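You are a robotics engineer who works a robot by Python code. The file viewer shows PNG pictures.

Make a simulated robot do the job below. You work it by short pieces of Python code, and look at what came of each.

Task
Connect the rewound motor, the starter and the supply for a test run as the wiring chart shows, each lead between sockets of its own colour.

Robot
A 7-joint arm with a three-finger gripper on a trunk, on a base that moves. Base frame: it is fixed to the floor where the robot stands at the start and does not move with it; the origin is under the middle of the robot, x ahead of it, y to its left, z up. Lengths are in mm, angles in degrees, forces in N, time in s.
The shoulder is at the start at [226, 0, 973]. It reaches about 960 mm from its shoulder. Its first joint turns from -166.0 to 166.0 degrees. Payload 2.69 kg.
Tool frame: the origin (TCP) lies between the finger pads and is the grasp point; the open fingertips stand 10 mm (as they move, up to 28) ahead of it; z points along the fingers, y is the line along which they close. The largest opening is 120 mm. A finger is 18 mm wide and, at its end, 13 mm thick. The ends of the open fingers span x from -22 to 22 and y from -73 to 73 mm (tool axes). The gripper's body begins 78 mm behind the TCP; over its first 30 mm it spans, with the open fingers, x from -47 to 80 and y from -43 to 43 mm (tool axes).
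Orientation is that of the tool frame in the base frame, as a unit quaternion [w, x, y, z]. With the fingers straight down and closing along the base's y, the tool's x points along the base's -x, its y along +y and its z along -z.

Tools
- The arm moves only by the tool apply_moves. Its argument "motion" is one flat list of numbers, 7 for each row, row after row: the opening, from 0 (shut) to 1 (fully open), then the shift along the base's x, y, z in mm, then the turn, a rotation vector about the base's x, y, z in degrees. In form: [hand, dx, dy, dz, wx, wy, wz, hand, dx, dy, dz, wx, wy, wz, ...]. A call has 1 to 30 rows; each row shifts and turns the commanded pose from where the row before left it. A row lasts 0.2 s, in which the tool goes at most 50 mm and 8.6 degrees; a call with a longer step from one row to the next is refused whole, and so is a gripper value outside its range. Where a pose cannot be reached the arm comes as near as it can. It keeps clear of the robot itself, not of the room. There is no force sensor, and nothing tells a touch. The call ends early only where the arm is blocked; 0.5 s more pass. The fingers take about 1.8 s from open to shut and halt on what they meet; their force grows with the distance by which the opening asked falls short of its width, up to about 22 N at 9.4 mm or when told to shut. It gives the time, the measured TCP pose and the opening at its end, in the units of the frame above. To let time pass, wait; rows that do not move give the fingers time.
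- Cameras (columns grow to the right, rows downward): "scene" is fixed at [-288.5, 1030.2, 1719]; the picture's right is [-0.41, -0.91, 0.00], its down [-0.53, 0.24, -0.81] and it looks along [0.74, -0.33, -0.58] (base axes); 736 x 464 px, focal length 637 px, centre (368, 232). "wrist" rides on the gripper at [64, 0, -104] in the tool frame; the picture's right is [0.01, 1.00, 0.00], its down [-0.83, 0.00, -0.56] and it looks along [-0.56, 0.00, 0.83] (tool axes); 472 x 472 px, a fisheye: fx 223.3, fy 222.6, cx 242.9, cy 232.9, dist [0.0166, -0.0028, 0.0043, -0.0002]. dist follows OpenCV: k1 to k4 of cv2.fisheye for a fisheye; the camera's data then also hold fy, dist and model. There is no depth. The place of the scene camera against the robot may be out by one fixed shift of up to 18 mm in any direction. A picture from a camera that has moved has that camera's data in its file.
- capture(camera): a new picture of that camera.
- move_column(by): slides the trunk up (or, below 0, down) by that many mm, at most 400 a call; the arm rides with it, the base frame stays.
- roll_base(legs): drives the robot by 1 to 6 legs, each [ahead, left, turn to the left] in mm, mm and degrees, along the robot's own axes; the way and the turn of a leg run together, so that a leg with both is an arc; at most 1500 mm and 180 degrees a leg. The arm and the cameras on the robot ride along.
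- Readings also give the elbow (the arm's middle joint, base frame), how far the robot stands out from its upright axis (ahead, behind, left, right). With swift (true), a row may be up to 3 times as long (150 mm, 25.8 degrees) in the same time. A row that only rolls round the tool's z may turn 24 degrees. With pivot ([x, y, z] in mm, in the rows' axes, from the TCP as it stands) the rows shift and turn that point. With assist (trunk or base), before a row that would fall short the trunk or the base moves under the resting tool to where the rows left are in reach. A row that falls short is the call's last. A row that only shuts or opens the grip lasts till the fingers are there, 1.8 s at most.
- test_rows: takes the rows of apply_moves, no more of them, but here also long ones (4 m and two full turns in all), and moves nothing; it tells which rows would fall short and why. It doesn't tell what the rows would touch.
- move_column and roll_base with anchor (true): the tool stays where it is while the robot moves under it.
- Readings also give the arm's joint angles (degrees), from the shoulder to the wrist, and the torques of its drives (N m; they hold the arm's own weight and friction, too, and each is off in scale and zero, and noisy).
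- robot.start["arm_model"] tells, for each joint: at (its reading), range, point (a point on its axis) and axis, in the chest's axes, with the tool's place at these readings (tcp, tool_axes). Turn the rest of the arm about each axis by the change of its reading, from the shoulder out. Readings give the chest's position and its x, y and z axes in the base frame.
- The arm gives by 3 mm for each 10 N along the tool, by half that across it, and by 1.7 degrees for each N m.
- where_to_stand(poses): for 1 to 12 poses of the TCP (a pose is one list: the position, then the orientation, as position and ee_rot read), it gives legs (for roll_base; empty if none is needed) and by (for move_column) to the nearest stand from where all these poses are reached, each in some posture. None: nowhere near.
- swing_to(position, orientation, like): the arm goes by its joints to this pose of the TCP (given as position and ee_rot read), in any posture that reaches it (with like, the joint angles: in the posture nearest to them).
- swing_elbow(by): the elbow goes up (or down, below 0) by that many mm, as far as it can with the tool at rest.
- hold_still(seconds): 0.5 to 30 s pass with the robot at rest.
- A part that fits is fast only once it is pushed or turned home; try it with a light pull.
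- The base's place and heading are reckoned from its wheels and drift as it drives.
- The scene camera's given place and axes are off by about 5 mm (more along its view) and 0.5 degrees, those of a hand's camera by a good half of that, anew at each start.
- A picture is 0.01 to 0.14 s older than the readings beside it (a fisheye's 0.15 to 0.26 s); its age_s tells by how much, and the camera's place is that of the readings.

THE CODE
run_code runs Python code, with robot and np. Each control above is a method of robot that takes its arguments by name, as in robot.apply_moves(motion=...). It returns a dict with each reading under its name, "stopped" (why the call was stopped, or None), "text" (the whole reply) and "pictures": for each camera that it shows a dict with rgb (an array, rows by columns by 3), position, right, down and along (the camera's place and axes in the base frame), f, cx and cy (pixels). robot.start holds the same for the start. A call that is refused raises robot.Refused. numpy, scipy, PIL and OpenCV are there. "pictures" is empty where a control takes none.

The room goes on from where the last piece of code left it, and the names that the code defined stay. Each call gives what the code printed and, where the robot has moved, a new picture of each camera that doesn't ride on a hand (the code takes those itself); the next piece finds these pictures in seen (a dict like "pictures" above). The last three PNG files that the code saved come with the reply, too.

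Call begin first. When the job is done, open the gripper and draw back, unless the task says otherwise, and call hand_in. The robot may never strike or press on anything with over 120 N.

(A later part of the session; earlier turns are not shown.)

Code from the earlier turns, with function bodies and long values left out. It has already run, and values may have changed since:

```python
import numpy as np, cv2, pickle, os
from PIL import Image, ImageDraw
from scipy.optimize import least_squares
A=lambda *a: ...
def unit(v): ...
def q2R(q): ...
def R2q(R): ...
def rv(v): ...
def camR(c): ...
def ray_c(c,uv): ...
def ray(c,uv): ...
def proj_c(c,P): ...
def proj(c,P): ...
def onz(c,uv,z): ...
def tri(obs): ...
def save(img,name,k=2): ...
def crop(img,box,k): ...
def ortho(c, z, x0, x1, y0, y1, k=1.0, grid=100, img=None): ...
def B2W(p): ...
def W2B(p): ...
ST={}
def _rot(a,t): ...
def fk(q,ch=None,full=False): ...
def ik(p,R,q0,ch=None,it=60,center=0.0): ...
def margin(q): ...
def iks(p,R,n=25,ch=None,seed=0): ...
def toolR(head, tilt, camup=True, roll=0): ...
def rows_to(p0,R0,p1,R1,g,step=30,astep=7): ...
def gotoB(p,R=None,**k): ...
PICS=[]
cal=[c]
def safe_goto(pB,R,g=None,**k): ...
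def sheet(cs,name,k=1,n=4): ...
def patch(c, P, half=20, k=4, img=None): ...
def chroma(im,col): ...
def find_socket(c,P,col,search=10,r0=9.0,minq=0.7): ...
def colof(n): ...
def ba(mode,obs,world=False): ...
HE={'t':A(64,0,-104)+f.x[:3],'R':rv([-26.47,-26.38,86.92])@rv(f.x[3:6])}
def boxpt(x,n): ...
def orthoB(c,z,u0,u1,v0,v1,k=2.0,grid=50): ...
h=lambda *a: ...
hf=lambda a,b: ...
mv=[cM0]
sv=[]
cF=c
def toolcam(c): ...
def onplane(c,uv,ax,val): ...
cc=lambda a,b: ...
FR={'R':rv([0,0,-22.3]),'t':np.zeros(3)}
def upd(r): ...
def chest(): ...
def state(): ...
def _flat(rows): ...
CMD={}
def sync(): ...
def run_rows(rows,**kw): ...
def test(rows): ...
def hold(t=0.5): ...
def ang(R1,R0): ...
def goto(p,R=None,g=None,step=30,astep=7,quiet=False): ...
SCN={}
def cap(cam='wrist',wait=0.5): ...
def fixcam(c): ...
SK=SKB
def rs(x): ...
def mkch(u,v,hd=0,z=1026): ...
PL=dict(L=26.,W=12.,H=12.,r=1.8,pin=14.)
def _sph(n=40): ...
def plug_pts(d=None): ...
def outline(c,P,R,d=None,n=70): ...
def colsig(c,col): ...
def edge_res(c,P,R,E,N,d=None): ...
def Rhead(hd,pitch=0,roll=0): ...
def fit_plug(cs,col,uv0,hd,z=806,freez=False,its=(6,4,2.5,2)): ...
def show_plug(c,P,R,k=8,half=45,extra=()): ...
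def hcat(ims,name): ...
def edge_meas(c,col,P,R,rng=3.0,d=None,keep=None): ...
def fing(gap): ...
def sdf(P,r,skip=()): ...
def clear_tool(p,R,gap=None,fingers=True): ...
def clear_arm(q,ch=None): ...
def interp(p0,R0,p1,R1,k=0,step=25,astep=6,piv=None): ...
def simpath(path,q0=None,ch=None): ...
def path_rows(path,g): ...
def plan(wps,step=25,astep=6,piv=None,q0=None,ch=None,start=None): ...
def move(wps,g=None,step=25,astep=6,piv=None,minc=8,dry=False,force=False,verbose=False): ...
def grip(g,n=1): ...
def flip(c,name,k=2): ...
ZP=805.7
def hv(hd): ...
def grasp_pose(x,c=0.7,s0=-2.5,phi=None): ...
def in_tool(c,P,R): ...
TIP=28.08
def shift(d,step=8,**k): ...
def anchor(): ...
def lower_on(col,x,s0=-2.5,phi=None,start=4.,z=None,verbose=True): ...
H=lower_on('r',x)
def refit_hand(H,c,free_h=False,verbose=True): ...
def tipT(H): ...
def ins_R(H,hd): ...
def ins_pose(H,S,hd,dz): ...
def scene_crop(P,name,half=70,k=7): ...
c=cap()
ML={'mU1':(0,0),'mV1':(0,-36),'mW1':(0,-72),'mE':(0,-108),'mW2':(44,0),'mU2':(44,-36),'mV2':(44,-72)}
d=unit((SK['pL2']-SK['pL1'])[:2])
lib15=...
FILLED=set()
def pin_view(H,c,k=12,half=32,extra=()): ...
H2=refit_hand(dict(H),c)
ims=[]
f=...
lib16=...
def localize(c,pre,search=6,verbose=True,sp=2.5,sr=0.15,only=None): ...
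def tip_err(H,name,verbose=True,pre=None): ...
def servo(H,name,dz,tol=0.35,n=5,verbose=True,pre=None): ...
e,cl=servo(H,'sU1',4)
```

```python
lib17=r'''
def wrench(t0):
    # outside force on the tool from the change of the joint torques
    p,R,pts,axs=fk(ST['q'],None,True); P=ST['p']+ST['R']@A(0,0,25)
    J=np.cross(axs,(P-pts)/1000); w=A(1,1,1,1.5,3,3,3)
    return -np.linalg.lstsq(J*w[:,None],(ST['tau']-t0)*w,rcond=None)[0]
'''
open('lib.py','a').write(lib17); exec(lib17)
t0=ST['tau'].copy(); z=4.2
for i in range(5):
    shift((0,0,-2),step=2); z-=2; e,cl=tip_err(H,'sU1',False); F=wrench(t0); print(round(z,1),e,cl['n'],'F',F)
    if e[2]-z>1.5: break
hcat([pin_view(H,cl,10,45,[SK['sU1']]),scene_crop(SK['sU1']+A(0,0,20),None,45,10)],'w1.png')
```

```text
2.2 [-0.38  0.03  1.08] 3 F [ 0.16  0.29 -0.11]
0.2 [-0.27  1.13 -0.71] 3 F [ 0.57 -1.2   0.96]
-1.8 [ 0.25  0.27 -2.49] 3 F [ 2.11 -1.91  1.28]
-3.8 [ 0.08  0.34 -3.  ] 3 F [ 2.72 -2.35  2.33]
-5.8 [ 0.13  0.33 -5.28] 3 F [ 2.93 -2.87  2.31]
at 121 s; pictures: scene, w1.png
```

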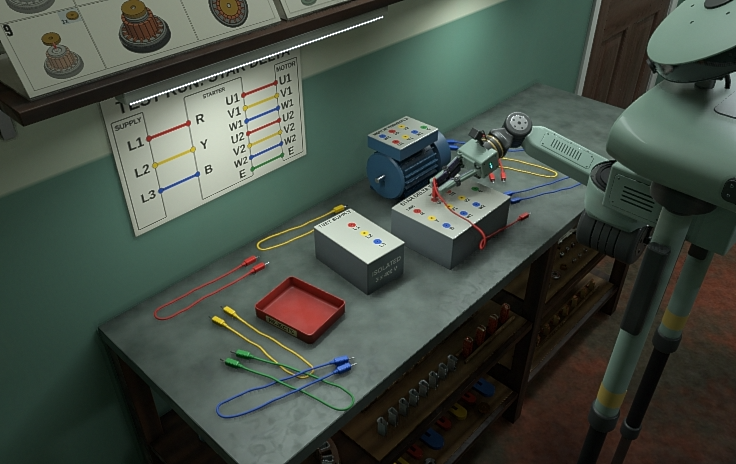

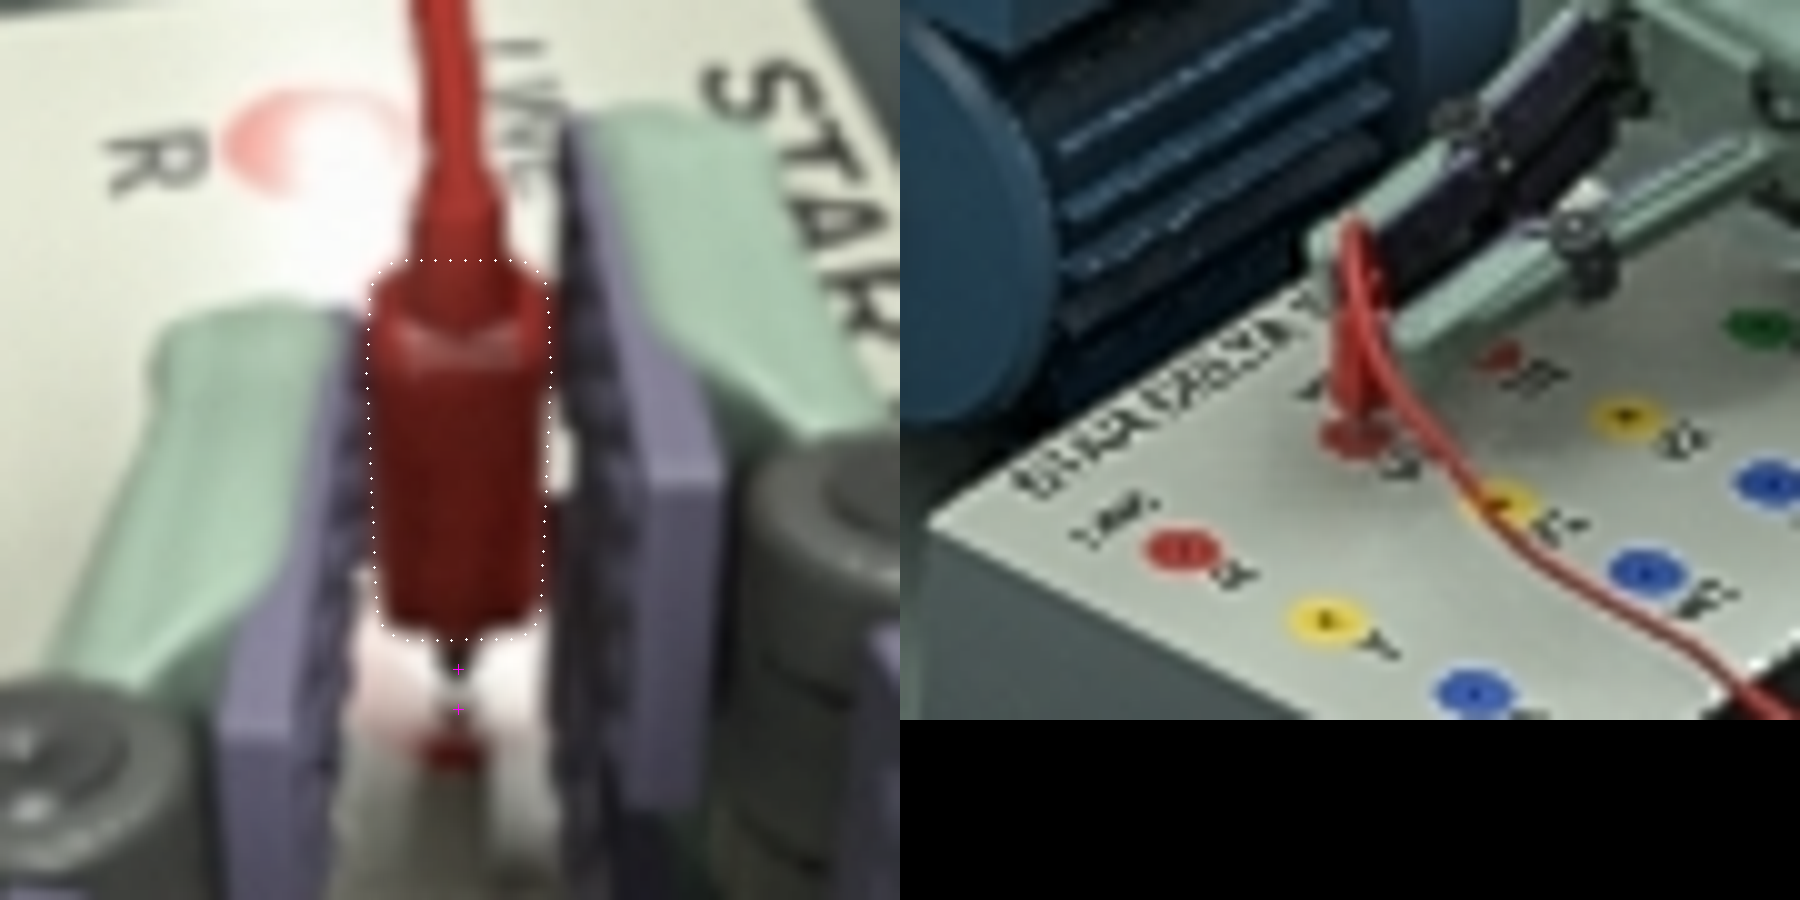

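```python
print('room', (tipT(H)-A(-22,0,TIP))@H['R'][:,0])
for i in range(3):
    shift((0,0,-1.5),step=2); z-=1.5; e,cl=tip_err(H,'sU1',False); F=wrench(t0); print(round(z,1),e,cl['n'],'F',F)
    if e[2]<-9: break
hcat([pin_view(H,cl,10,45,[SK['sU1']]),scene_crop(SK['sU1']+A(0,0,20),None,45,10)],'w1.png')
```

```text
room 10.144177922528328
-7.3 [ 0.26  0.26 -6.81] 3 F [ 1.48 -0.82  3.89]
-8.8 [ 0.17  0.28 -7.64] 4 F [ 1.25 -0.37  5.92]
-10.3 [ 0.26  0.25 -8.17] 4 F [0.43 0.4  8.28]
at 124 s; pictures: scene, w1.png
```

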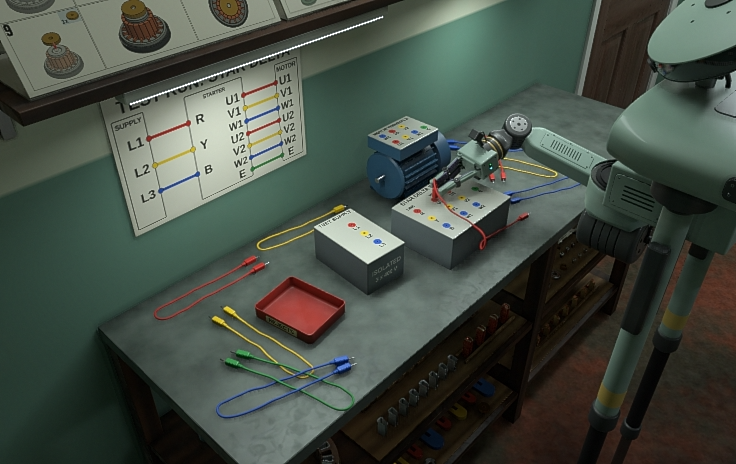

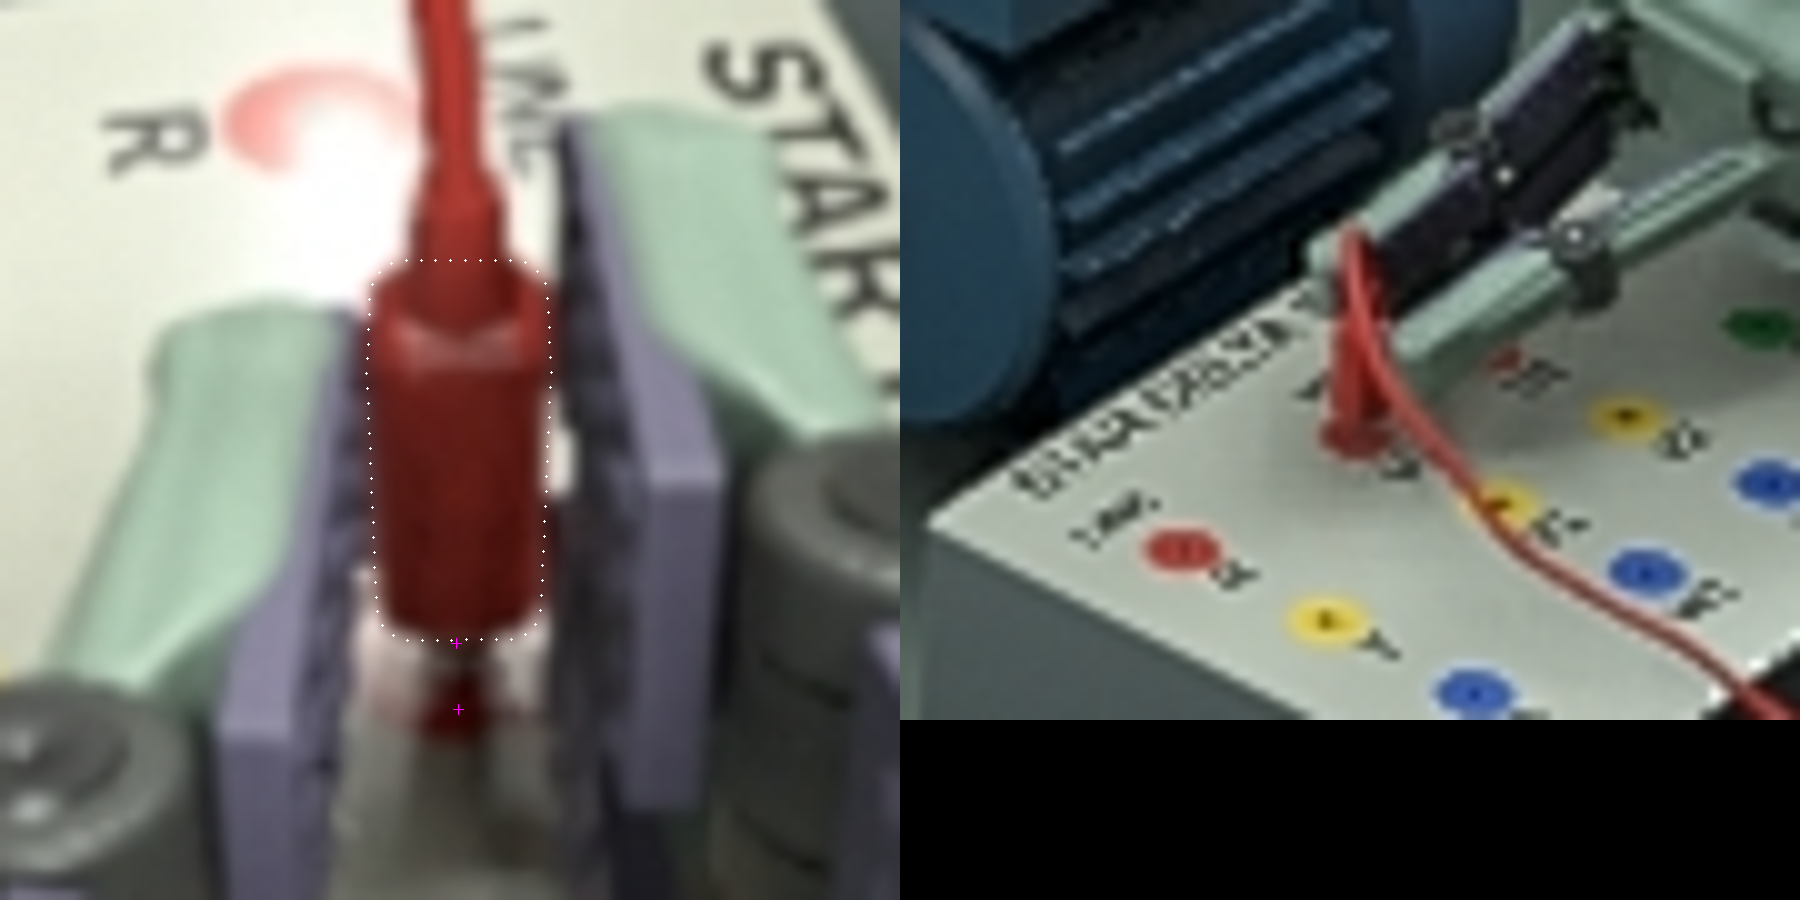

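```python
for i in range(3):
    shift((0,0,-1.2),step=2); z-=1.2; e,cl=tip_err(H,'sU1',False); F=wrench(t0); print(round(z,1),e,cl['n'],'F',F,'tilt',ang(cl['tR'],CMD['R']))
    if e[2]<-9.6 or F[2]>15: break
ca=cl
shift((0,0,e[2]-z-0.5),step=2); e,cl=tip_err(H,'sU1',False); print('eased',e,wrench(t0)); cb=cl
grip(19/120); e2,cl=tip_err(H,'sU1',False); print('open',e2,wrench(t0),ST['gap'])
hcat([pin_view(H,k,7,45,[SK['sU1']]) for k in (ca,cb,cl)],'w1.png'); scene_crop(SK['sU1']+A(0,0,20),'w2.png',45,10)
```

```text
-11.5 [ 0.19  0.26 -8.88] 4 F [ 0.32  0.33 10.36] tilt [ 0.49 -0.51 -0.03]
-12.7 [ 0.15  0.29 -9.27] 4 F [ 0.33  0.71 11.42] tilt [ 0.65 -0.51 -0.08]
-13.9 [  0.23   0.24 -10.18] 4 F [ 0.56  0.98 11.47] tilt [ 0.47 -0.64 -0.02]
eased [  0.25   0.25 -10.23] [1.17 0.22 3.46]
open [ -0.82   0.18 -10.05] [-1.51  0.34  4.2 ] 19.2
at 129 s; pictures: scene, w1.png, w2.png
```

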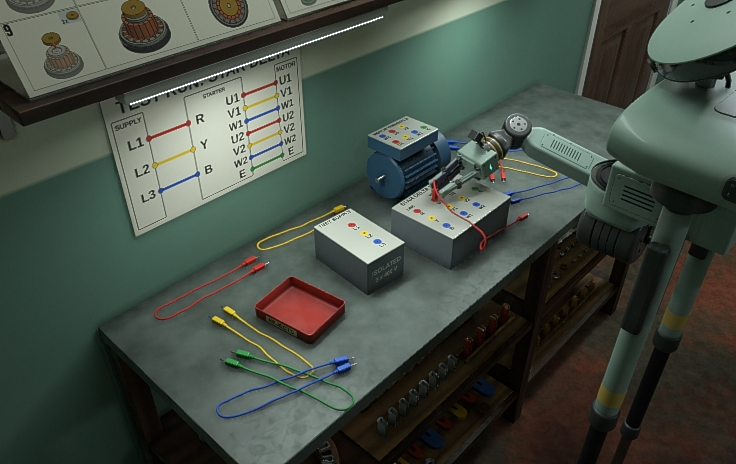

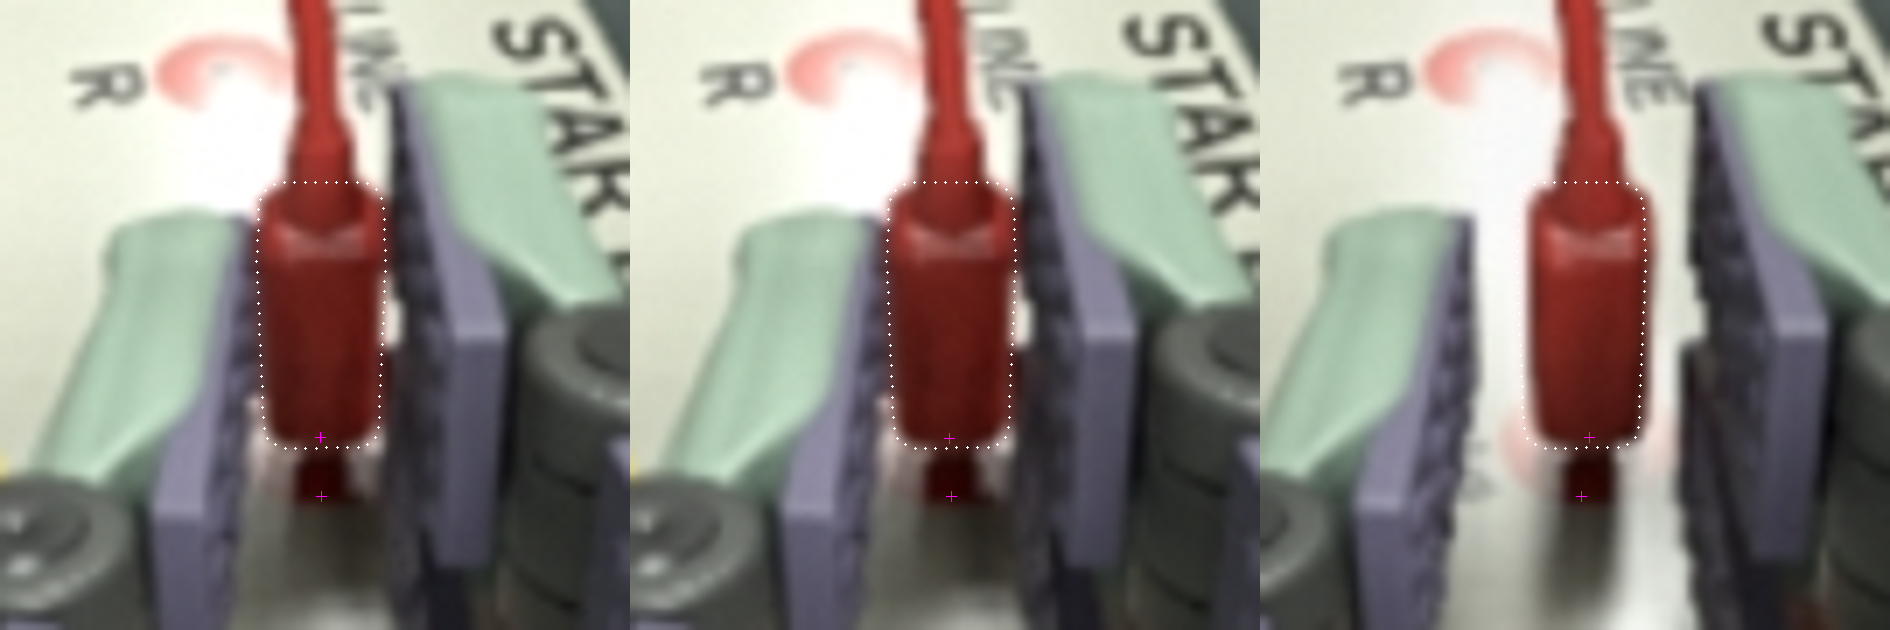

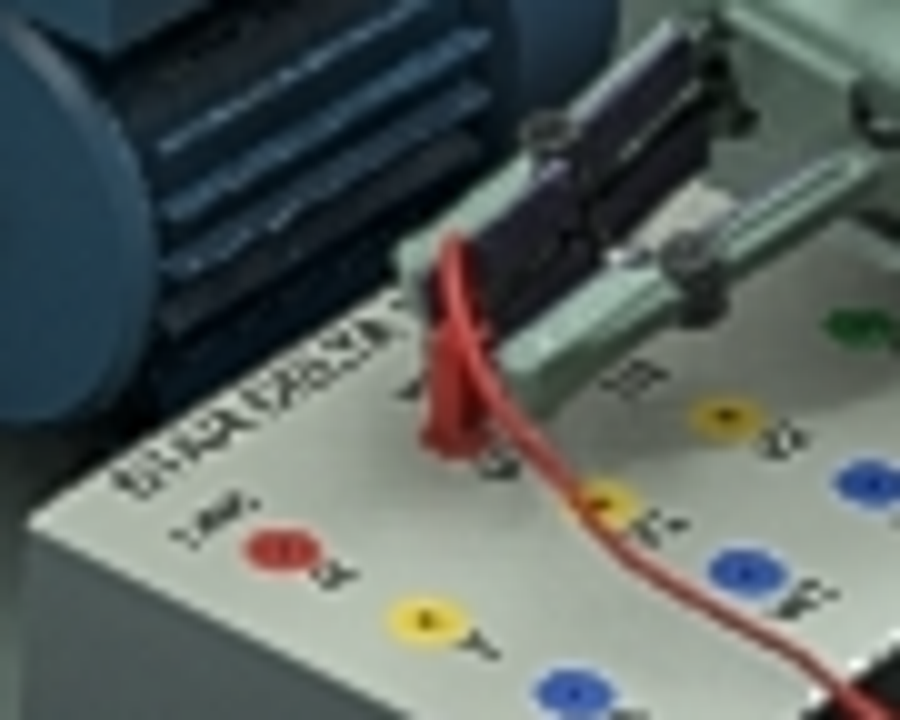

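```python
lib18=r'''
def regrip_H(H,s0=-9.3,h0=-6.):
    H2=dict(H); H2['P']=A(0,0,TIP)-s0*H['R'][:,0]-h0*H['R'][:,2]; H2['P'][1]=H['P'][1]; return H2
'''
open('lib.py','a').write(lib18); exec(lib18)
H2=regrip_H(H); print(H['P'],H2['P'])
shift(cl['tR']@(H['P']-H2['P'])-A(e2[0],e2[1],0),step=4)
e,cl=tip_err(H2,'sU1'); 
if np.linalg.norm(e[:2])>0.6: shift((-e[0],-e[1],0)); e,cl=tip_err(H2,'sU1')
t0=ST['tau'].copy(); ca=cl
grip(0); e,cl=tip_err(H2,'sU1',False); print('shut',e,wrench(t0),ST['gap']); z=e[2]
for i in range(8):
    shift((0,0,-1.5),step=2); z-=1.5; e,cl=tip_err(H2,'sU1',False); F=wrench(t0); print(round(z,1),e,cl['n'],'F',F)
    if F[2]>18: break
hcat([pin_view(H2,k,7,45,[SK['sU1']]) for k in (ca,cl)],'w1.png'); scene_crop(SK['sU1']+A(0,0,20),'w2.png',45,10)
```

```text
[-3.08 -0.01 30.24] [-10.71  -0.01  25.28]
  loc ['sW2', 'sW1', 'sY'] d [ 0.21 -0.25 -2.18 -0.04 -0.01  0.12] sd [0.21 0.18 0.36] chi 0.55
  tip-socket [  0.79   0.05 -11.83] tau [ 0.07 16.21  8.18  3.92  1.76  0.6   0.02]
  loc ['sW2', 'sW1', 'sY'] d [ 0.31 -1.01 -1.67 -0.03 -0.02  0.1 ] sd [0.2  0.18 0.35] chi 0.44
  tip-socket [  0.12   0.8  -11.72] tau [-0.14 16.68  8.23  3.58  1.82  0.63 -0.04]
shut [  0.38   0.81 -11.7 ] [ 0.78 -0.09 -0.41] 11.8
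-13.2 [  0.31   0.84 -11.82] 3 F [1.87 0.86 2.74]
-14.7 [  0.33   0.84 -11.84] 3 F [0.38 0.02 5.47]
-16.2 [  0.39   0.82 -11.75] 3 F [-0.03 -0.28  8.08]
-17.7 [  0.37   0.86 -13.67] 3 F [1.82 1.78 8.41]
-19.2 [  0.42   0.83 -14.42] 3 F [2.28 1.93 8.54]
-20.7 [  0.34   0.88 -14.92] 3 F [ 0.42  0.83 12.56]
-22.2 [  0.29   0.91 -15.08] 3 F [ 0.24  1.89 19.08]
at 139 s; pictures: scene, w1.png, w2.png
```

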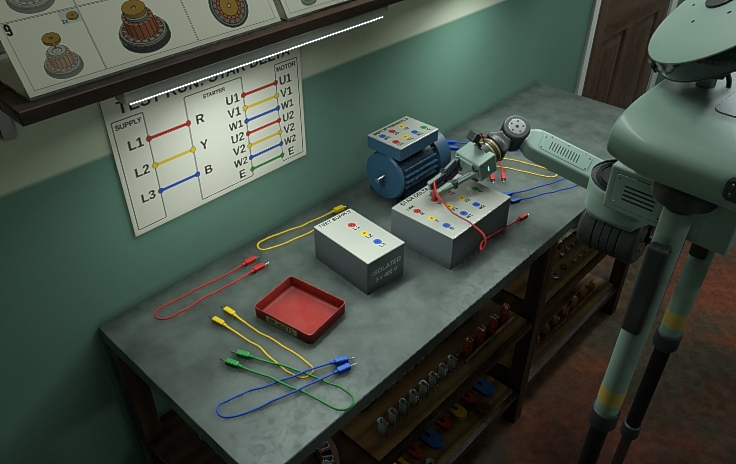

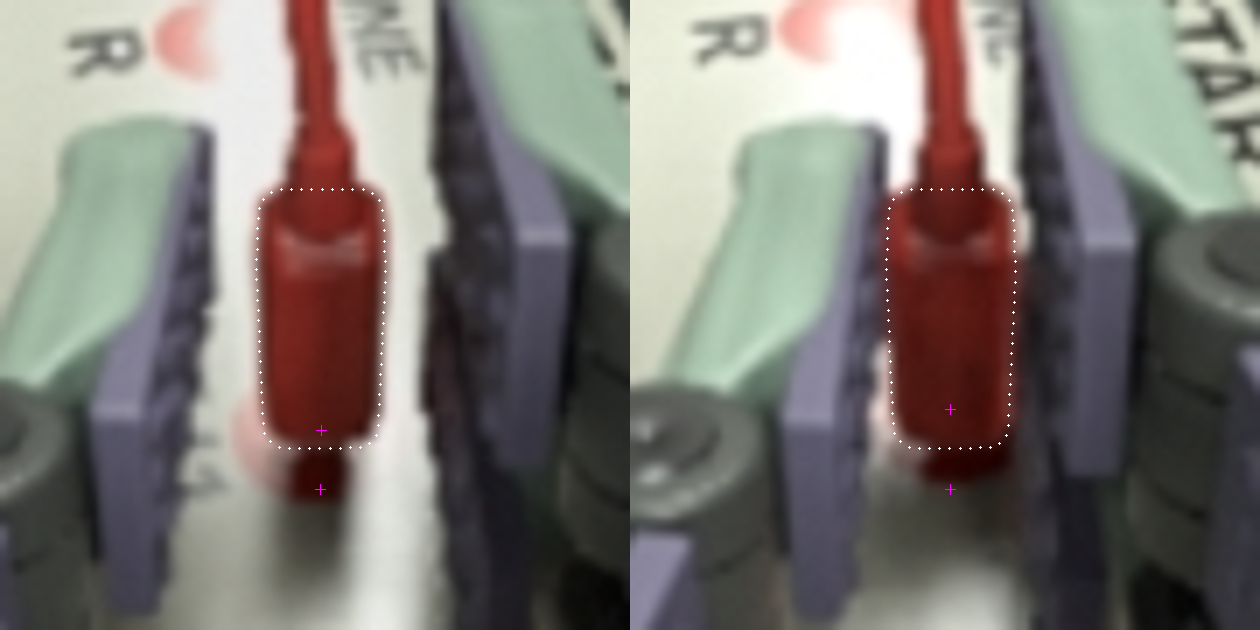

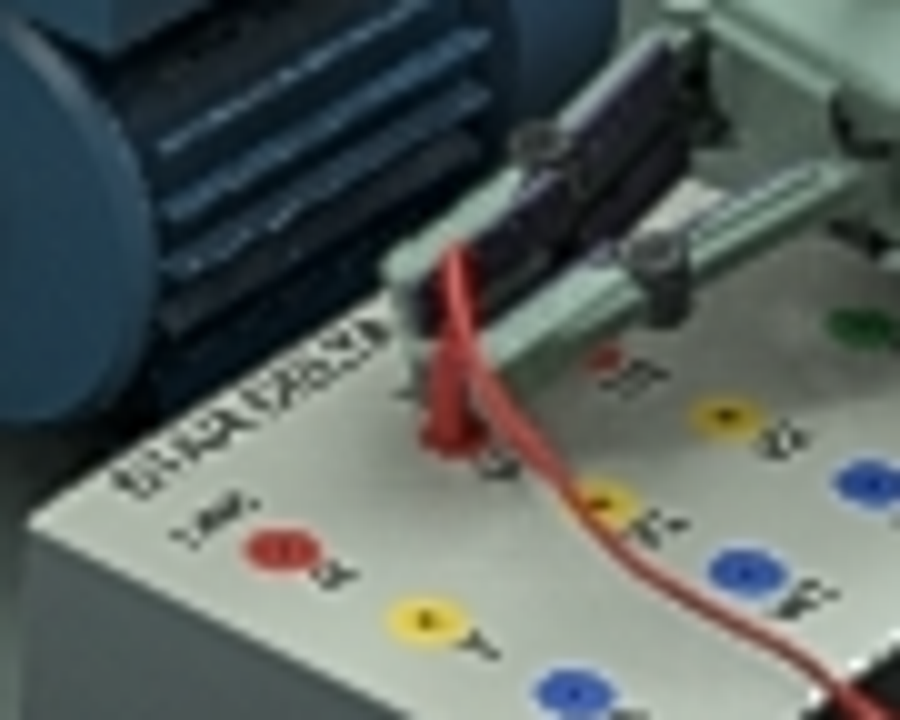

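```python
shift((0,0,e[2]-z-0.3),step=3); grip(19/120); shift((0,0,3)); e,cl=tip_err(H2,'sU1',False); t0=ST['tau'].copy(); print('open',e)
grip(0); e,cl=tip_err(H2,'sU1',False); print('shut',e,wrench(t0),ST['gap']); z=z0=e[2]
for i in range(5):
    shift((0,0,-2),step=2); z-=2; e,cl=tip_err(H2,'sU1',False); F=wrench(t0); print(round(z,1),e,cl['n'],'F',F)
    if F[2]>17: break
shift((0,0,e[2]-z),step=3); e,cl=tip_err(H2,'sU1',False); print('eased',e,wrench(t0))
shift((0,0,1.5),step=3); e,cl=tip_err(H2,'sU1',False); print('pull',e,wrench(t0))
shift((0,0,-1.5),step=3); grip(20/120); e,cl=tip_err(H2,'sU1',False); print('open',e)
FILLED.add('sU1')
move([(CMD['p']-hv(80)*45+A(0,0,12),None),(CMD['p']-hv(80)*110+A(0,0,30),None)],minc=0,step=15)
c=cap(); flip(c,'w1.png'); scene_crop(SK['sU1']+A(0,0,20),'w2.png',60,8)
```

```text
open [  0.25  -0.72 -12.03]
shut [  0.3   -0.61 -11.98] [ 0.06  0.53 -0.02] 11.7
-14.0 [  0.35  -0.58 -11.94] 3 F [-1.91 -0.62  4.91]
-16.0 [  0.43  -0.55 -11.9 ] 3 F [-0.9  -1.57 10.17]
-18.0 [  0.41  -0.53 -12.09] 3 F [-2.59  0.58 16.18]
-20.0 [  0.47  -0.4  -12.06] 3 F [-1.19 -0.25 20.96]
eased [  0.54  -0.52 -11.85] [-1.04 -0.77 -1.03]
pull [  0.48  -0.5  -11.95] [ 0.13  0.3  -5.38]
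open [  0.47  -0.48 -12.91]
at 153 s; pictures: scene, w1.png, w2.png
```

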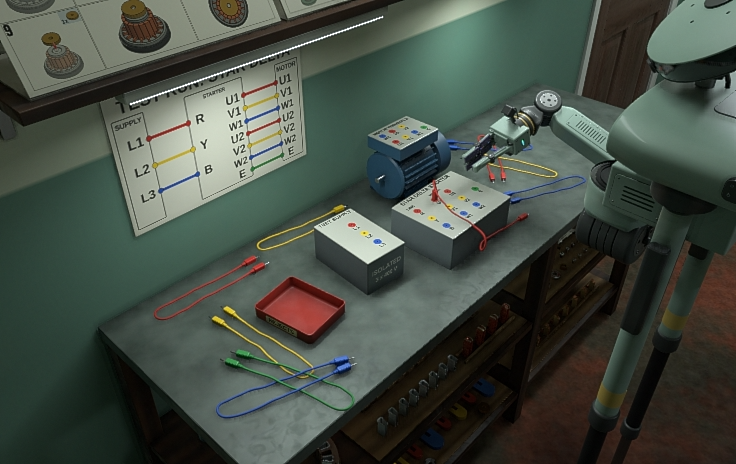

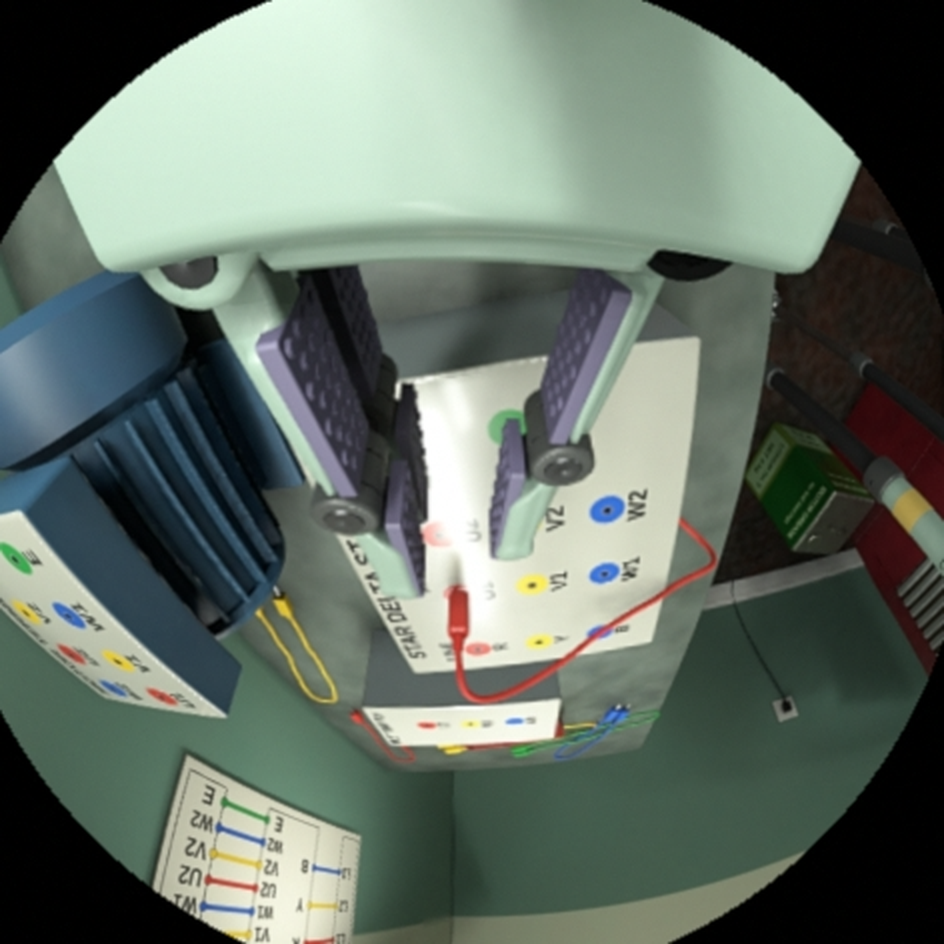

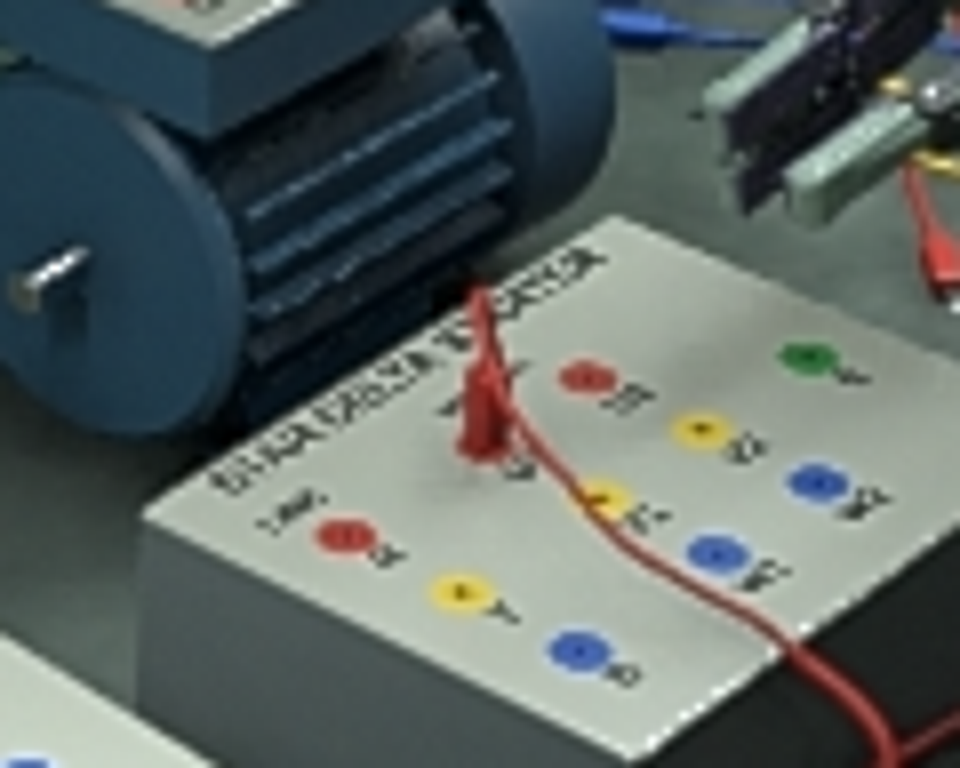

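```python
lib19=r'''
KT=4
def rect(c,z,u0,u1,v0,v1,k=KT,mask=False):
    us=u1-np.arange(int(round((u1-u0)*k))+1)/k; vs=v1-np.arange(int(round((v1-v0)*k))+1)/k
    V,U=np.meshgrid(vs,us); uv=proj(c,np.stack([U,V,np.full_like(U,z)],-1)).astype(np.float32)
    im=cv2.remap(c['rgb'],uv[...,0],uv[...,1],cv2.INTER_CUBIC)
    return (im,uv) if mask else im
def ink(im):
    g=im.astype(np.float32).max(-1); bg=cv2.GaussianBlur(cv2.morphologyEx(g,cv2.MORPH_CLOSE,cv2.getStructuringElement(cv2.MORPH_ELLIPSE,(21,21))),(0,0),3)
    return np.clip(1-g/np.maximum(bg,1),0,1)
'''
open('lib.py','a').write(lib19); exec(lib19)
openmask=np.ones((472,472),np.uint8); openmask[330:]=0
cv2.fillPoly(openmask,[np.array([(60,240),(120,195),(155,200),(155,240),(125,295),(150,340),(80,340)])],0)
cv2.fillPoly(openmask,[np.array([(335,180),(375,180),(440,225),(440,340),(335,340),(325,240)])],0)
yy,xx=np.mgrid[:472,:472]; openmask[np.hypot(xx-243,yy-233)>232]=0
SK['pL3']=SK['pL2']+A(*d,0)*42; SK['pL1']=SK['pL2']-A(*d,0)*42
for n in ('pL1','pL2','pL3'): SK[n][2]=891.0
F0=set(FILLED); FILLED.clear()
PAN={'s':((755,942,-86,152),cal[1:]),'m':((1003,1113,-106,45),mv[1:3]),'p':((820,1006,213,335),sv+[cF])}
MAP={}; LV={}
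for pre,(bx,cs) in PAN.items():
    z=[P[2] for n,P in SK.items() if n[0]==pre][0]; L=[]; LV[pre]=[]
    for c in cs:
        cl=localize(c,pre,verbose=(pre!='s'))
        if cl['n']<2: continue
        LV[pre].append(cl); im,uv=rect(cl,z,*bx,mask=True); m=cv2.remap(openmask,uv[...,0],uv[...,1],cv2.INTER_NEAREST)
        k=ink(im); k[m==0]=np.nan; L.append(k)
    import warnings
    with warnings.catch_warnings():
        warnings.simplefilter('ignore'); MAP[pre]=dict(bx=bx,z=z,T=np.nan_to_num(np.nanpercentile(np.array(L),70,axis=0)).astype(np.float32))
FILLED|=F0
hcat([Image.fromarray((255-255*np.clip(M['T']*1.3,0,1)).astype(np.uint8)).convert('RGB').resize((int(M['T'].shape[1]*.75),int(M['T'].shape[0]*.75))) for M in MAP.values()],'w1.png')
```

```text
loc ['mW2', 'mU2', 'mV2', 'mU1', 'mV1', 'mW1', 'mE'] d [ 0.69  0.34  0.68  0.    0.04 -0.01] sd [0.24 0.18 0.28] chi 0.24
  loc ['mW2', 'mU2', 'mV2', 'mU1', 'mV1', 'mW1', 'mE'] d [-0.57 -0.52 -0.42  0.03 -0.    0.03] sd [0.19 0.18 0.2 ] chi 0.29
  loc ['pL1', 'pL2'] d [ 0.08  0.4   0.89 -0.   -0.03 -0.02] sd [0.59 0.31 1.01] chi 0.38
  loc ['pL1', 'pL2'] d [-1.22 -0.55  1.04 -0.01 -0.04 -0.03] sd [0.47 0.37 0.93] chi 0.44
  loc ['pL1', 'pL2', 'pL3'] d [-1.12  0.87  2.02 -0.01 -0.07 -0.05] sd [0.29 0.28 0.61] chi 0.57
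at 153 s; pictures: w1.png
```

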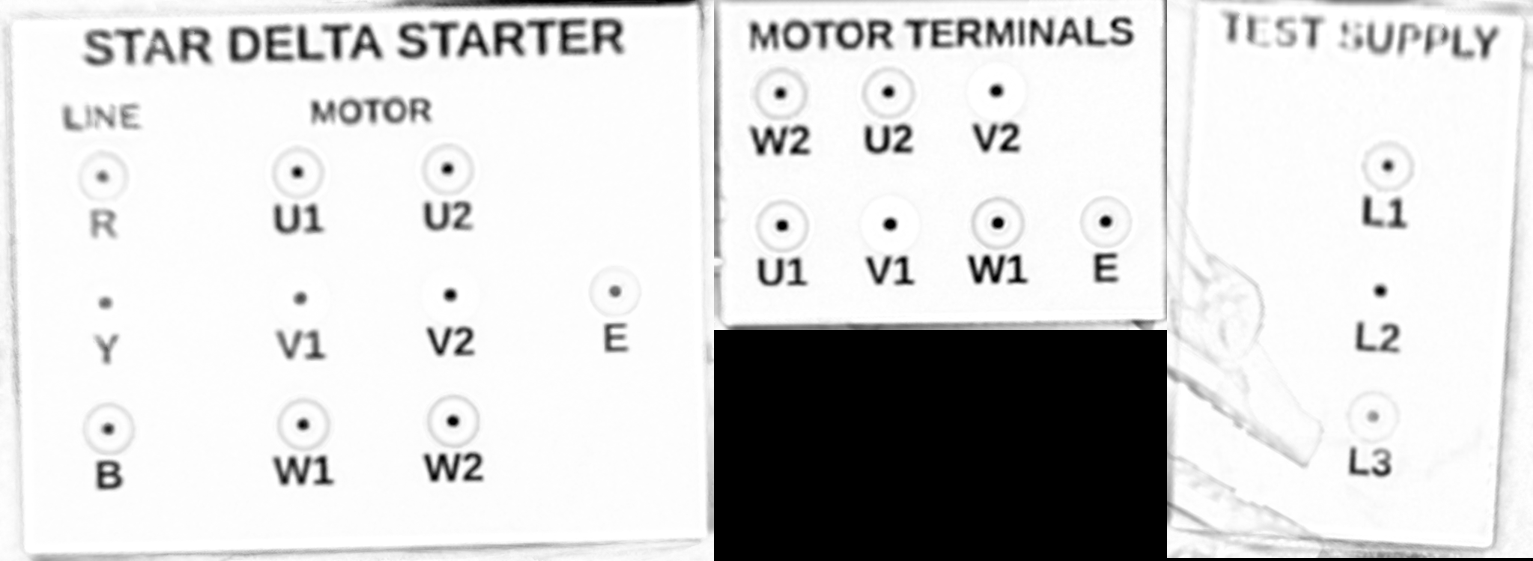

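```python
lib20=r'''
LAB={}
def make_labels(pre,extra):
    M=MAP[pre]; u0,u1,v0,v1=M['bx']; out=[]
    L=[(n,SK[n][0]-15.8,SK[n][1],6.5,12 if len(n)>2 else 7) for n in SK if n[0]==pre]+extra
    for n,u,v,hu,hv_ in L:
        i=int(round((u1-u)*KT)); j=int(round((v1-v)*KT)); a=int(hu*KT); b=int(hv_*KT)
        out.append(dict(n=n,P=A(u1-i/KT,v1-j/KT,M['z']),T=M['T'][max(i-a,0):i+a+1,j-b:j+b+1].copy(),a=a,b=b))
    LAB[pre]=[o for o in out if o['T'].shape==(2*o['a']+1,2*o['b']+1)]
def find_label(c,L,search=5,minq=0.86):
    P=L['P']; hu=L['a']/KT+search+3; hw=L['b']/KT+search+3
    k=ink(rect(c,P[2],P[0]-hu,P[0]+hu,P[1]-hw,P[1]+hw))[3*KT:-3*KT,3*KT:-3*KT]
    m=cv2.matchTemplate(k.astype(np.float32),L['T'],cv2.TM_CCOEFF_NORMED); i,j=np.unravel_index(m.argmax(),m.shape); q=m.max()
    if q<minq or i in(0,m.shape[0]-1) or j in(0,m.shape[1]-1): return None
    di=0.5*(m[i-1,j]-m[i+1,j])/(m[i-1,j]-2*q+m[i+1,j]); dj=0.5*(m[i,j-1]-m[i,j+1])/(m[i,j-1]-2*q+m[i,j+1])
    return proj(c,P+A(search-(i+di)/KT,search-(j+dj)/KT,0)),q
def localize(c,pre,search=6,verbose=True,sp=2.5,sr=0.15,only=None):
    o=[]; vis=lambda uv: np.hypot(uv[0]-243,uv[1]-233)<225 and uv[1]<335 and uv[1]>8
    for n,P in SK.items():
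        if n[0] not in pre or n in FILLED or (only and n not in only) or not vis(proj(c,P)): continue
        f=find_socket(c,P,colof(n),search=search,r0=9.0,minq=0.6)
        if f and f['rms']<0.22 and abs(f['r']-9.0)<0.45: o.append((n,P,f['uv'],0.06+max(f['rms'],0.06)))
    for k in pre:
        for L in LAB.get(k,[]):
            if not vis(proj(c,L['P'])): continue
            f=find_label(c,L,search)
            if f: o.append((L['n'].lower(),L['P'],f[0],0.13+(1-f[1])*1.5))
    def pose(x): return c['tp']+x[:3],rv(x[3:])@c['tR']
    def res(x):
        p,R=pose(x); t=p+R@HE['t']; Rc=R@HE['R']
        return np.concatenate([(proj_c(c,(P-t)@Rc)-uv)/w for n,P,uv,w in o]+[x[:3]/A(sp,sp,1.5),x[3:]/A(sr,sr,max(0.4,sp/8))])
    f=least_squares(res,np.zeros(6),loss='soft_l1',f_scale=2)
    p,R=pose(f.x); cov=np.linalg.inv(f.jac.T@f.jac)
    if verbose: print('  loc',' '.join(x[0] for x in o),'d',f.x,'sd',np.sqrt(np.diag(cov))[:3],'chi',round(float(np.sqrt(np.mean(f.fun**2))),2))
    d=dict(c); d['tp']=p; d['tR']=R; d['n']=len(o); d['sd']=np.sqrt(np.diag(cov))[:3]; d['dx']=f.x; return fixcam(d)
def look_plug(col,uv,hd,z=None,phi=None,show=None):
    z=ZP if z is None else z
    c=cap(); best=None
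    # coarse search round the guess, then the fine fit
    im=patch(c,A(uv[0],uv[1],z+2),36,2); m=(chroma(im,col)>35).astype(np.float32)
    yy,xx=np.mgrid[-36:37,-36:37]/2.; 
    for dh in range(-30,31,6):
        hh=hv(hd+dh); s=-yy*hh[0]-xx*hh[1]; t=yy*hh[1]-xx*hh[0]
        T=((abs(s)<13.5)&(abs(t)<6)).astype(np.float32); T-=0.6*((abs(s)<16)&(abs(t)<10)&(T==0))
        r=cv2.matchTemplate(m,T,cv2.TM_CCORR); i,j=np.unravel_index(r.argmax(),r.shape)
        if best is None or r.max()>best[0]: best=(r.max(),A(uv[0]+18-i/2,uv[1]+18-j/2),hd+dh)
    x,e,n=fit_plug([c],col,best[1],best[2],z); print('  plug',x,round(e,2),n)
    if show: show_plug(c,x[:3],Rhead(x[3]),5,50).save(show)
    return x,e,c
def pick(col,x,s0=-3.0,phi=None,gap=22,lift=30,minc=3,z=None):
    p,R=grasp_pose(x,22,s0,phi); move([(p,R)],g=gap/120,minc=minc)
    x,e,c=look_plug(col,x[:2],x[3],z)
    if e>0.7: raise RuntimeError('poor fit')
    p,R=grasp_pose(x,0,s0,phi); print('  clearance',clear_tool(p,R,fingers=False),sdf(p+fing(gap)[:,:3]@R.T,fing(gap)[:,3],skip=('bench',)))
    H=lower_on(col,x,s0,phi,z=z)
    grip(0); hold(0.5); shift((0,0,lift),step=10); c=cap()
    if not 10.5<ST['gap']<13.2: print('GAP',ST['gap'])
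    H0=dict(H); refit_hand(H,c); H['pic2']=c
    hcat([pin_view(H0,H['pic'],6,36),pin_view(H,c,6,36)],'pick.png')
    return H
def push_in(H,name,pre=None):
    # from about 4 mm over the socket
    e,cl=servo(H,name,3,verbose=False,pre=pre); t0=ST['tau'].copy(); z=e[2]; log=[]
    room=(tipT(H)-A(-22,0,TIP))@H['R'][:,0]
    for i in range(12):
        shift((0,0,-2),step=2); z-=2; e,cl=tip_err(H,name,False,pre); F=wrench(t0); log.append((z,*e,F[2],cl['n']))
        if e[2]>-2.5 and e[2]-z>2.5:
            shift((0,0,3-z),step=3); print(A(log)); raise RuntimeError('pin did not enter')
        if e[2]<-room+1.0 or F[2]>14 or z<-room-5: break
    print('  in: room',round(room,1),'last',A(log[-1]),'entry',A(log[2]))
    shift((0,0,e[2]-z-0.5),step=3); e,cl=tip_err(H,name,False,pre)
    if e[2]>-7: print(A(log)); raise RuntimeError('too shallow %s'%e)
    return e,cl
def push_home(H,name,e,gap=19,pre=None,s0=-10.3,h0=-6):
    d0=e[2]; grip(gap/120); H2=regrip_H(H,s0,h0)
    e1,cl=tip_err(H2,name,False,pre)
    for i in range(3):
        shift(A(0,0,d0)-e1,step=4); e1,cl=tip_err(H2,name,False,pre)
        if np.linalg.norm(e1[:2])<0.8 and abs(e1[2]-d0)<0.8: break
    t0=ST['tau'].copy(); grip(0); e,cl=tip_err(H2,name,False,pre); z=z0=e[2]; log=[]; g=ST['gap']
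    for i in range(8):
        shift((0,0,-2),step=2); z-=2; e,cl=tip_err(H2,name,False,pre); F=wrench(t0); log.append((e[2]-z0,F[2]))
        if F[2]>18 or e[2]-z>8.5: break
    fin=(cl['tp']+cl['tR']@A(-22,0,TIP)-SK[name])[2]; ca=cl; zz=e[2]
    shift((0,0,e[2]-z+1.2),step=3); e,cl=tip_err(H2,name,False,pre); Fp=wrench(t0)[2]
    print('  home: gap',g,'from',round(d0,1),'travel,F',A(log).round(1).tolist(),'=> depth',round(-(d0+zz-z0),1),'finger over panel',round(fin,1),'pull',round(Fp,1),'moved',round(e[2]-zz,2))
    shift((0,0,-1.0),step=3); grip(gap/120); FILLED.add(name); cb=cap()
    hcat([pin_view(H2,k,5,45,[SK[name]]) for k in (ca,localize(cb,pre or name[0],verbose=False))],'home.png')
    return H2
def back_off(hd,far=110,up=35):
    move([(CMD['p']-hv(hd)*40+A(0,0,10),None),(CMD['p']-hv(hd)*far+A(0,0,up),None)],minc=-2,step=15)
def checkpoint():
    pickle.dump(dict(HE=HE,SK=SK,MAP=MAP,LAB=LAB,FR=FR,SCN=SCN,FILLED=FILLED,PL=PL),open('ck.pkl','wb'))
'''
open('lib.py','a').write(lib20); exec(lib20)
make_labels('s',[('t%d'%i,926.2+(110-v)*0.0225,v,8,11) for i,v in enumerate([113,92,70,48,25,3,-20,-44])]+[('line',902.5,118,6,15),('mot',905,38,6,11),('mot2',905,18,6,11)])
make_labels('m',[('t%d'%i,1101+(25-v)*0.012,v,7,11) for i,v in enumerate([23,3,-18,-40,-62,-84])])
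print([len(v) for v in LAB.values()])
for k in PICS[-6:]:
    if k.get('model'): localize(k,'s')
checkpoint()
x=A(737,-163,ZP,-85); p,R=grasp_pose(x,70)
move([(CMD['p']+A(-60,-60,30),None),(p,R)],g=22/120)
x,e,c=look_plug('r',x[:2],x[3]); flip(c,'w1.png',1.5)
p,R=grasp_pose(x,0); print(clear_tool(p,R,fingers=False))
```

```text
[21, 13]
  loc sW2 sW1 sY sw2 sw1 sb sv1 su2 sr sy d [-0.51 -0.75 -1.77 -0.03 -0.02  0.13] sd [0.12 0.11 0.22] chi 0.34
  loc sW2 sW1 sY sw2 sw1 sb sv1 su2 sr sy d [-0.55 -0.77 -1.67  0.02  0.01  0.02] sd [0.12 0.11 0.22] chi 0.36
  loc sW2 sW1 sY sw2 sw1 sb sv1 su2 sr sy d [ 1.11 -0.41 -1.24 -0.01 -0.01 -0.12] sd [0.12 0.11 0.22] chi 0.32
  loc sW2 sW1 sY sw2 sw1 sb sv1 su2 sr sy d [ 0.96 -0.42 -1.97 -0.   -0.03  0.07] sd [0.11 0.1  0.21] chi 0.36
  loc sW2 sW1 sR sw2 sv2 sv1 d [ 0.64 -1.51 -0.74 -0.01 -0.    0.07] sd [0.44 0.55 0.67] chi 0.24
  plug [ 752.35 -141.87  805.7   -98.73] 0.37 [55]
(6.8015445140636075, 'starter')
at 158 s; pictures: scene, w1.png
```

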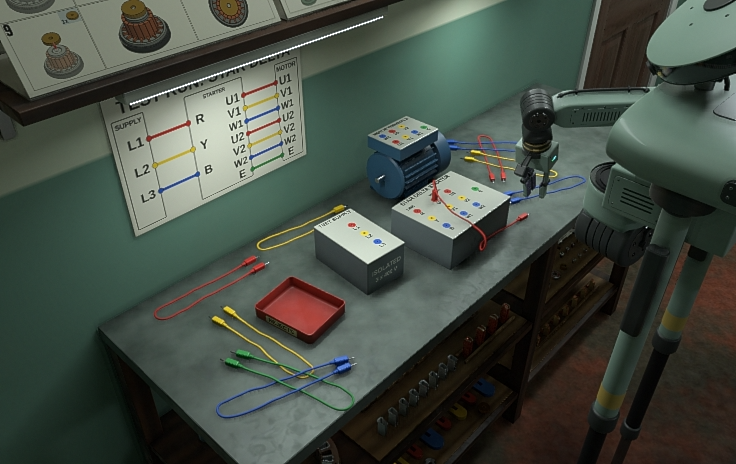

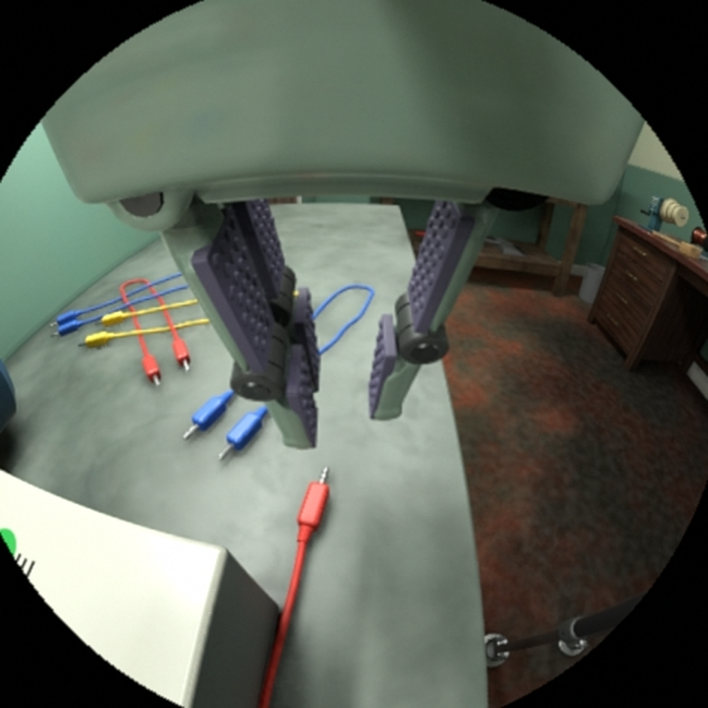

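```python
H=pick('r',x)
p,R=ins_pose(H,SK['mU1'],75,35)
move([(CMD['p']+A(0,-10,130),None),((985,-280,1030),R)],step=20,astep=5,verbose=True)
state(); scene_crop(A(950,0,930),'w2.png',110,4)
```

```text
plug [ 758.83 -150.09  805.7  -180.48] 0.14 [9]
  clearance (26.938021146154, 'starter') (26.821578118464174, 'starter')
goto off by [-8.92 11.64  6.  ] 45.19 time_s: 161.4
position: [757.2, 160.8, 848.4]
ee_rot: [0.087, 0.823, 0.545, -0.133]
finger_gap: 21.6
joint angles: [85.6, 113.3, -93.5, 125.9, 105.1, -92.0, 172.4]
joint torques: [0.36, 15.95, 7.31, -
Traceback (most recent call last):
  File "code39", line 2, in <module>
    H=pick('r',x)
RuntimeError: bad fit [ 757.81 -148.33  805.7  -171.82] 1.007597121110785 [17]
at 162 s; pictures: scene
```

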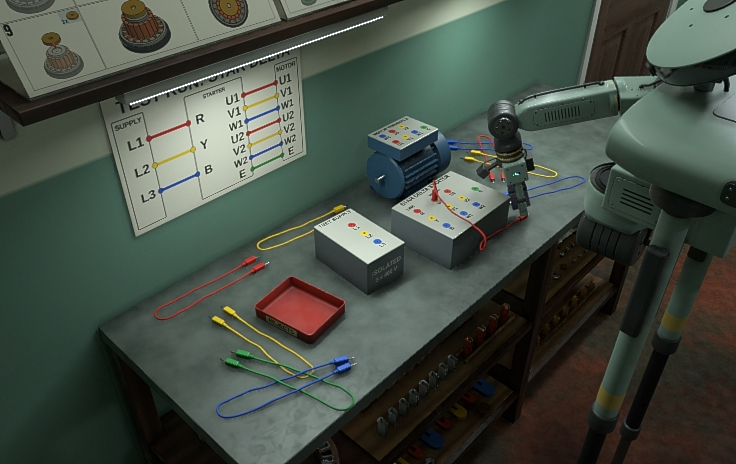

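```python
bad=PICS[-2]; sync(); shift((0,0,40)); hold(); state(); print(ang(ST['R'],CMD['R']),ST['p']-CMD['p'])
c=cap()
hcat([show_plug(bad,x[:3],Rhead(x[3]),5,55),show_plug(c,x[:3],Rhead(x[3]),5,55)],'w1.png')
```

```text
t 163.8 p [ 761.79 -138.85  888.  ] z [-0.22 -0.22 -0.95] x [ 0.67  0.67 -0.31] gap 21.6 q [ 87.2 113.2 -87.7 124.8 107.8 -96.6 171. ] elbow [ 503.24 -268.   1170.6 ] base [229.94  57.55   0.  ] chest 1026.1
[ 0.11  0.02 -0.02] [ 0.19 -0.08 -0.3 ]
at 164 s; pictures: scene, w1.png
```

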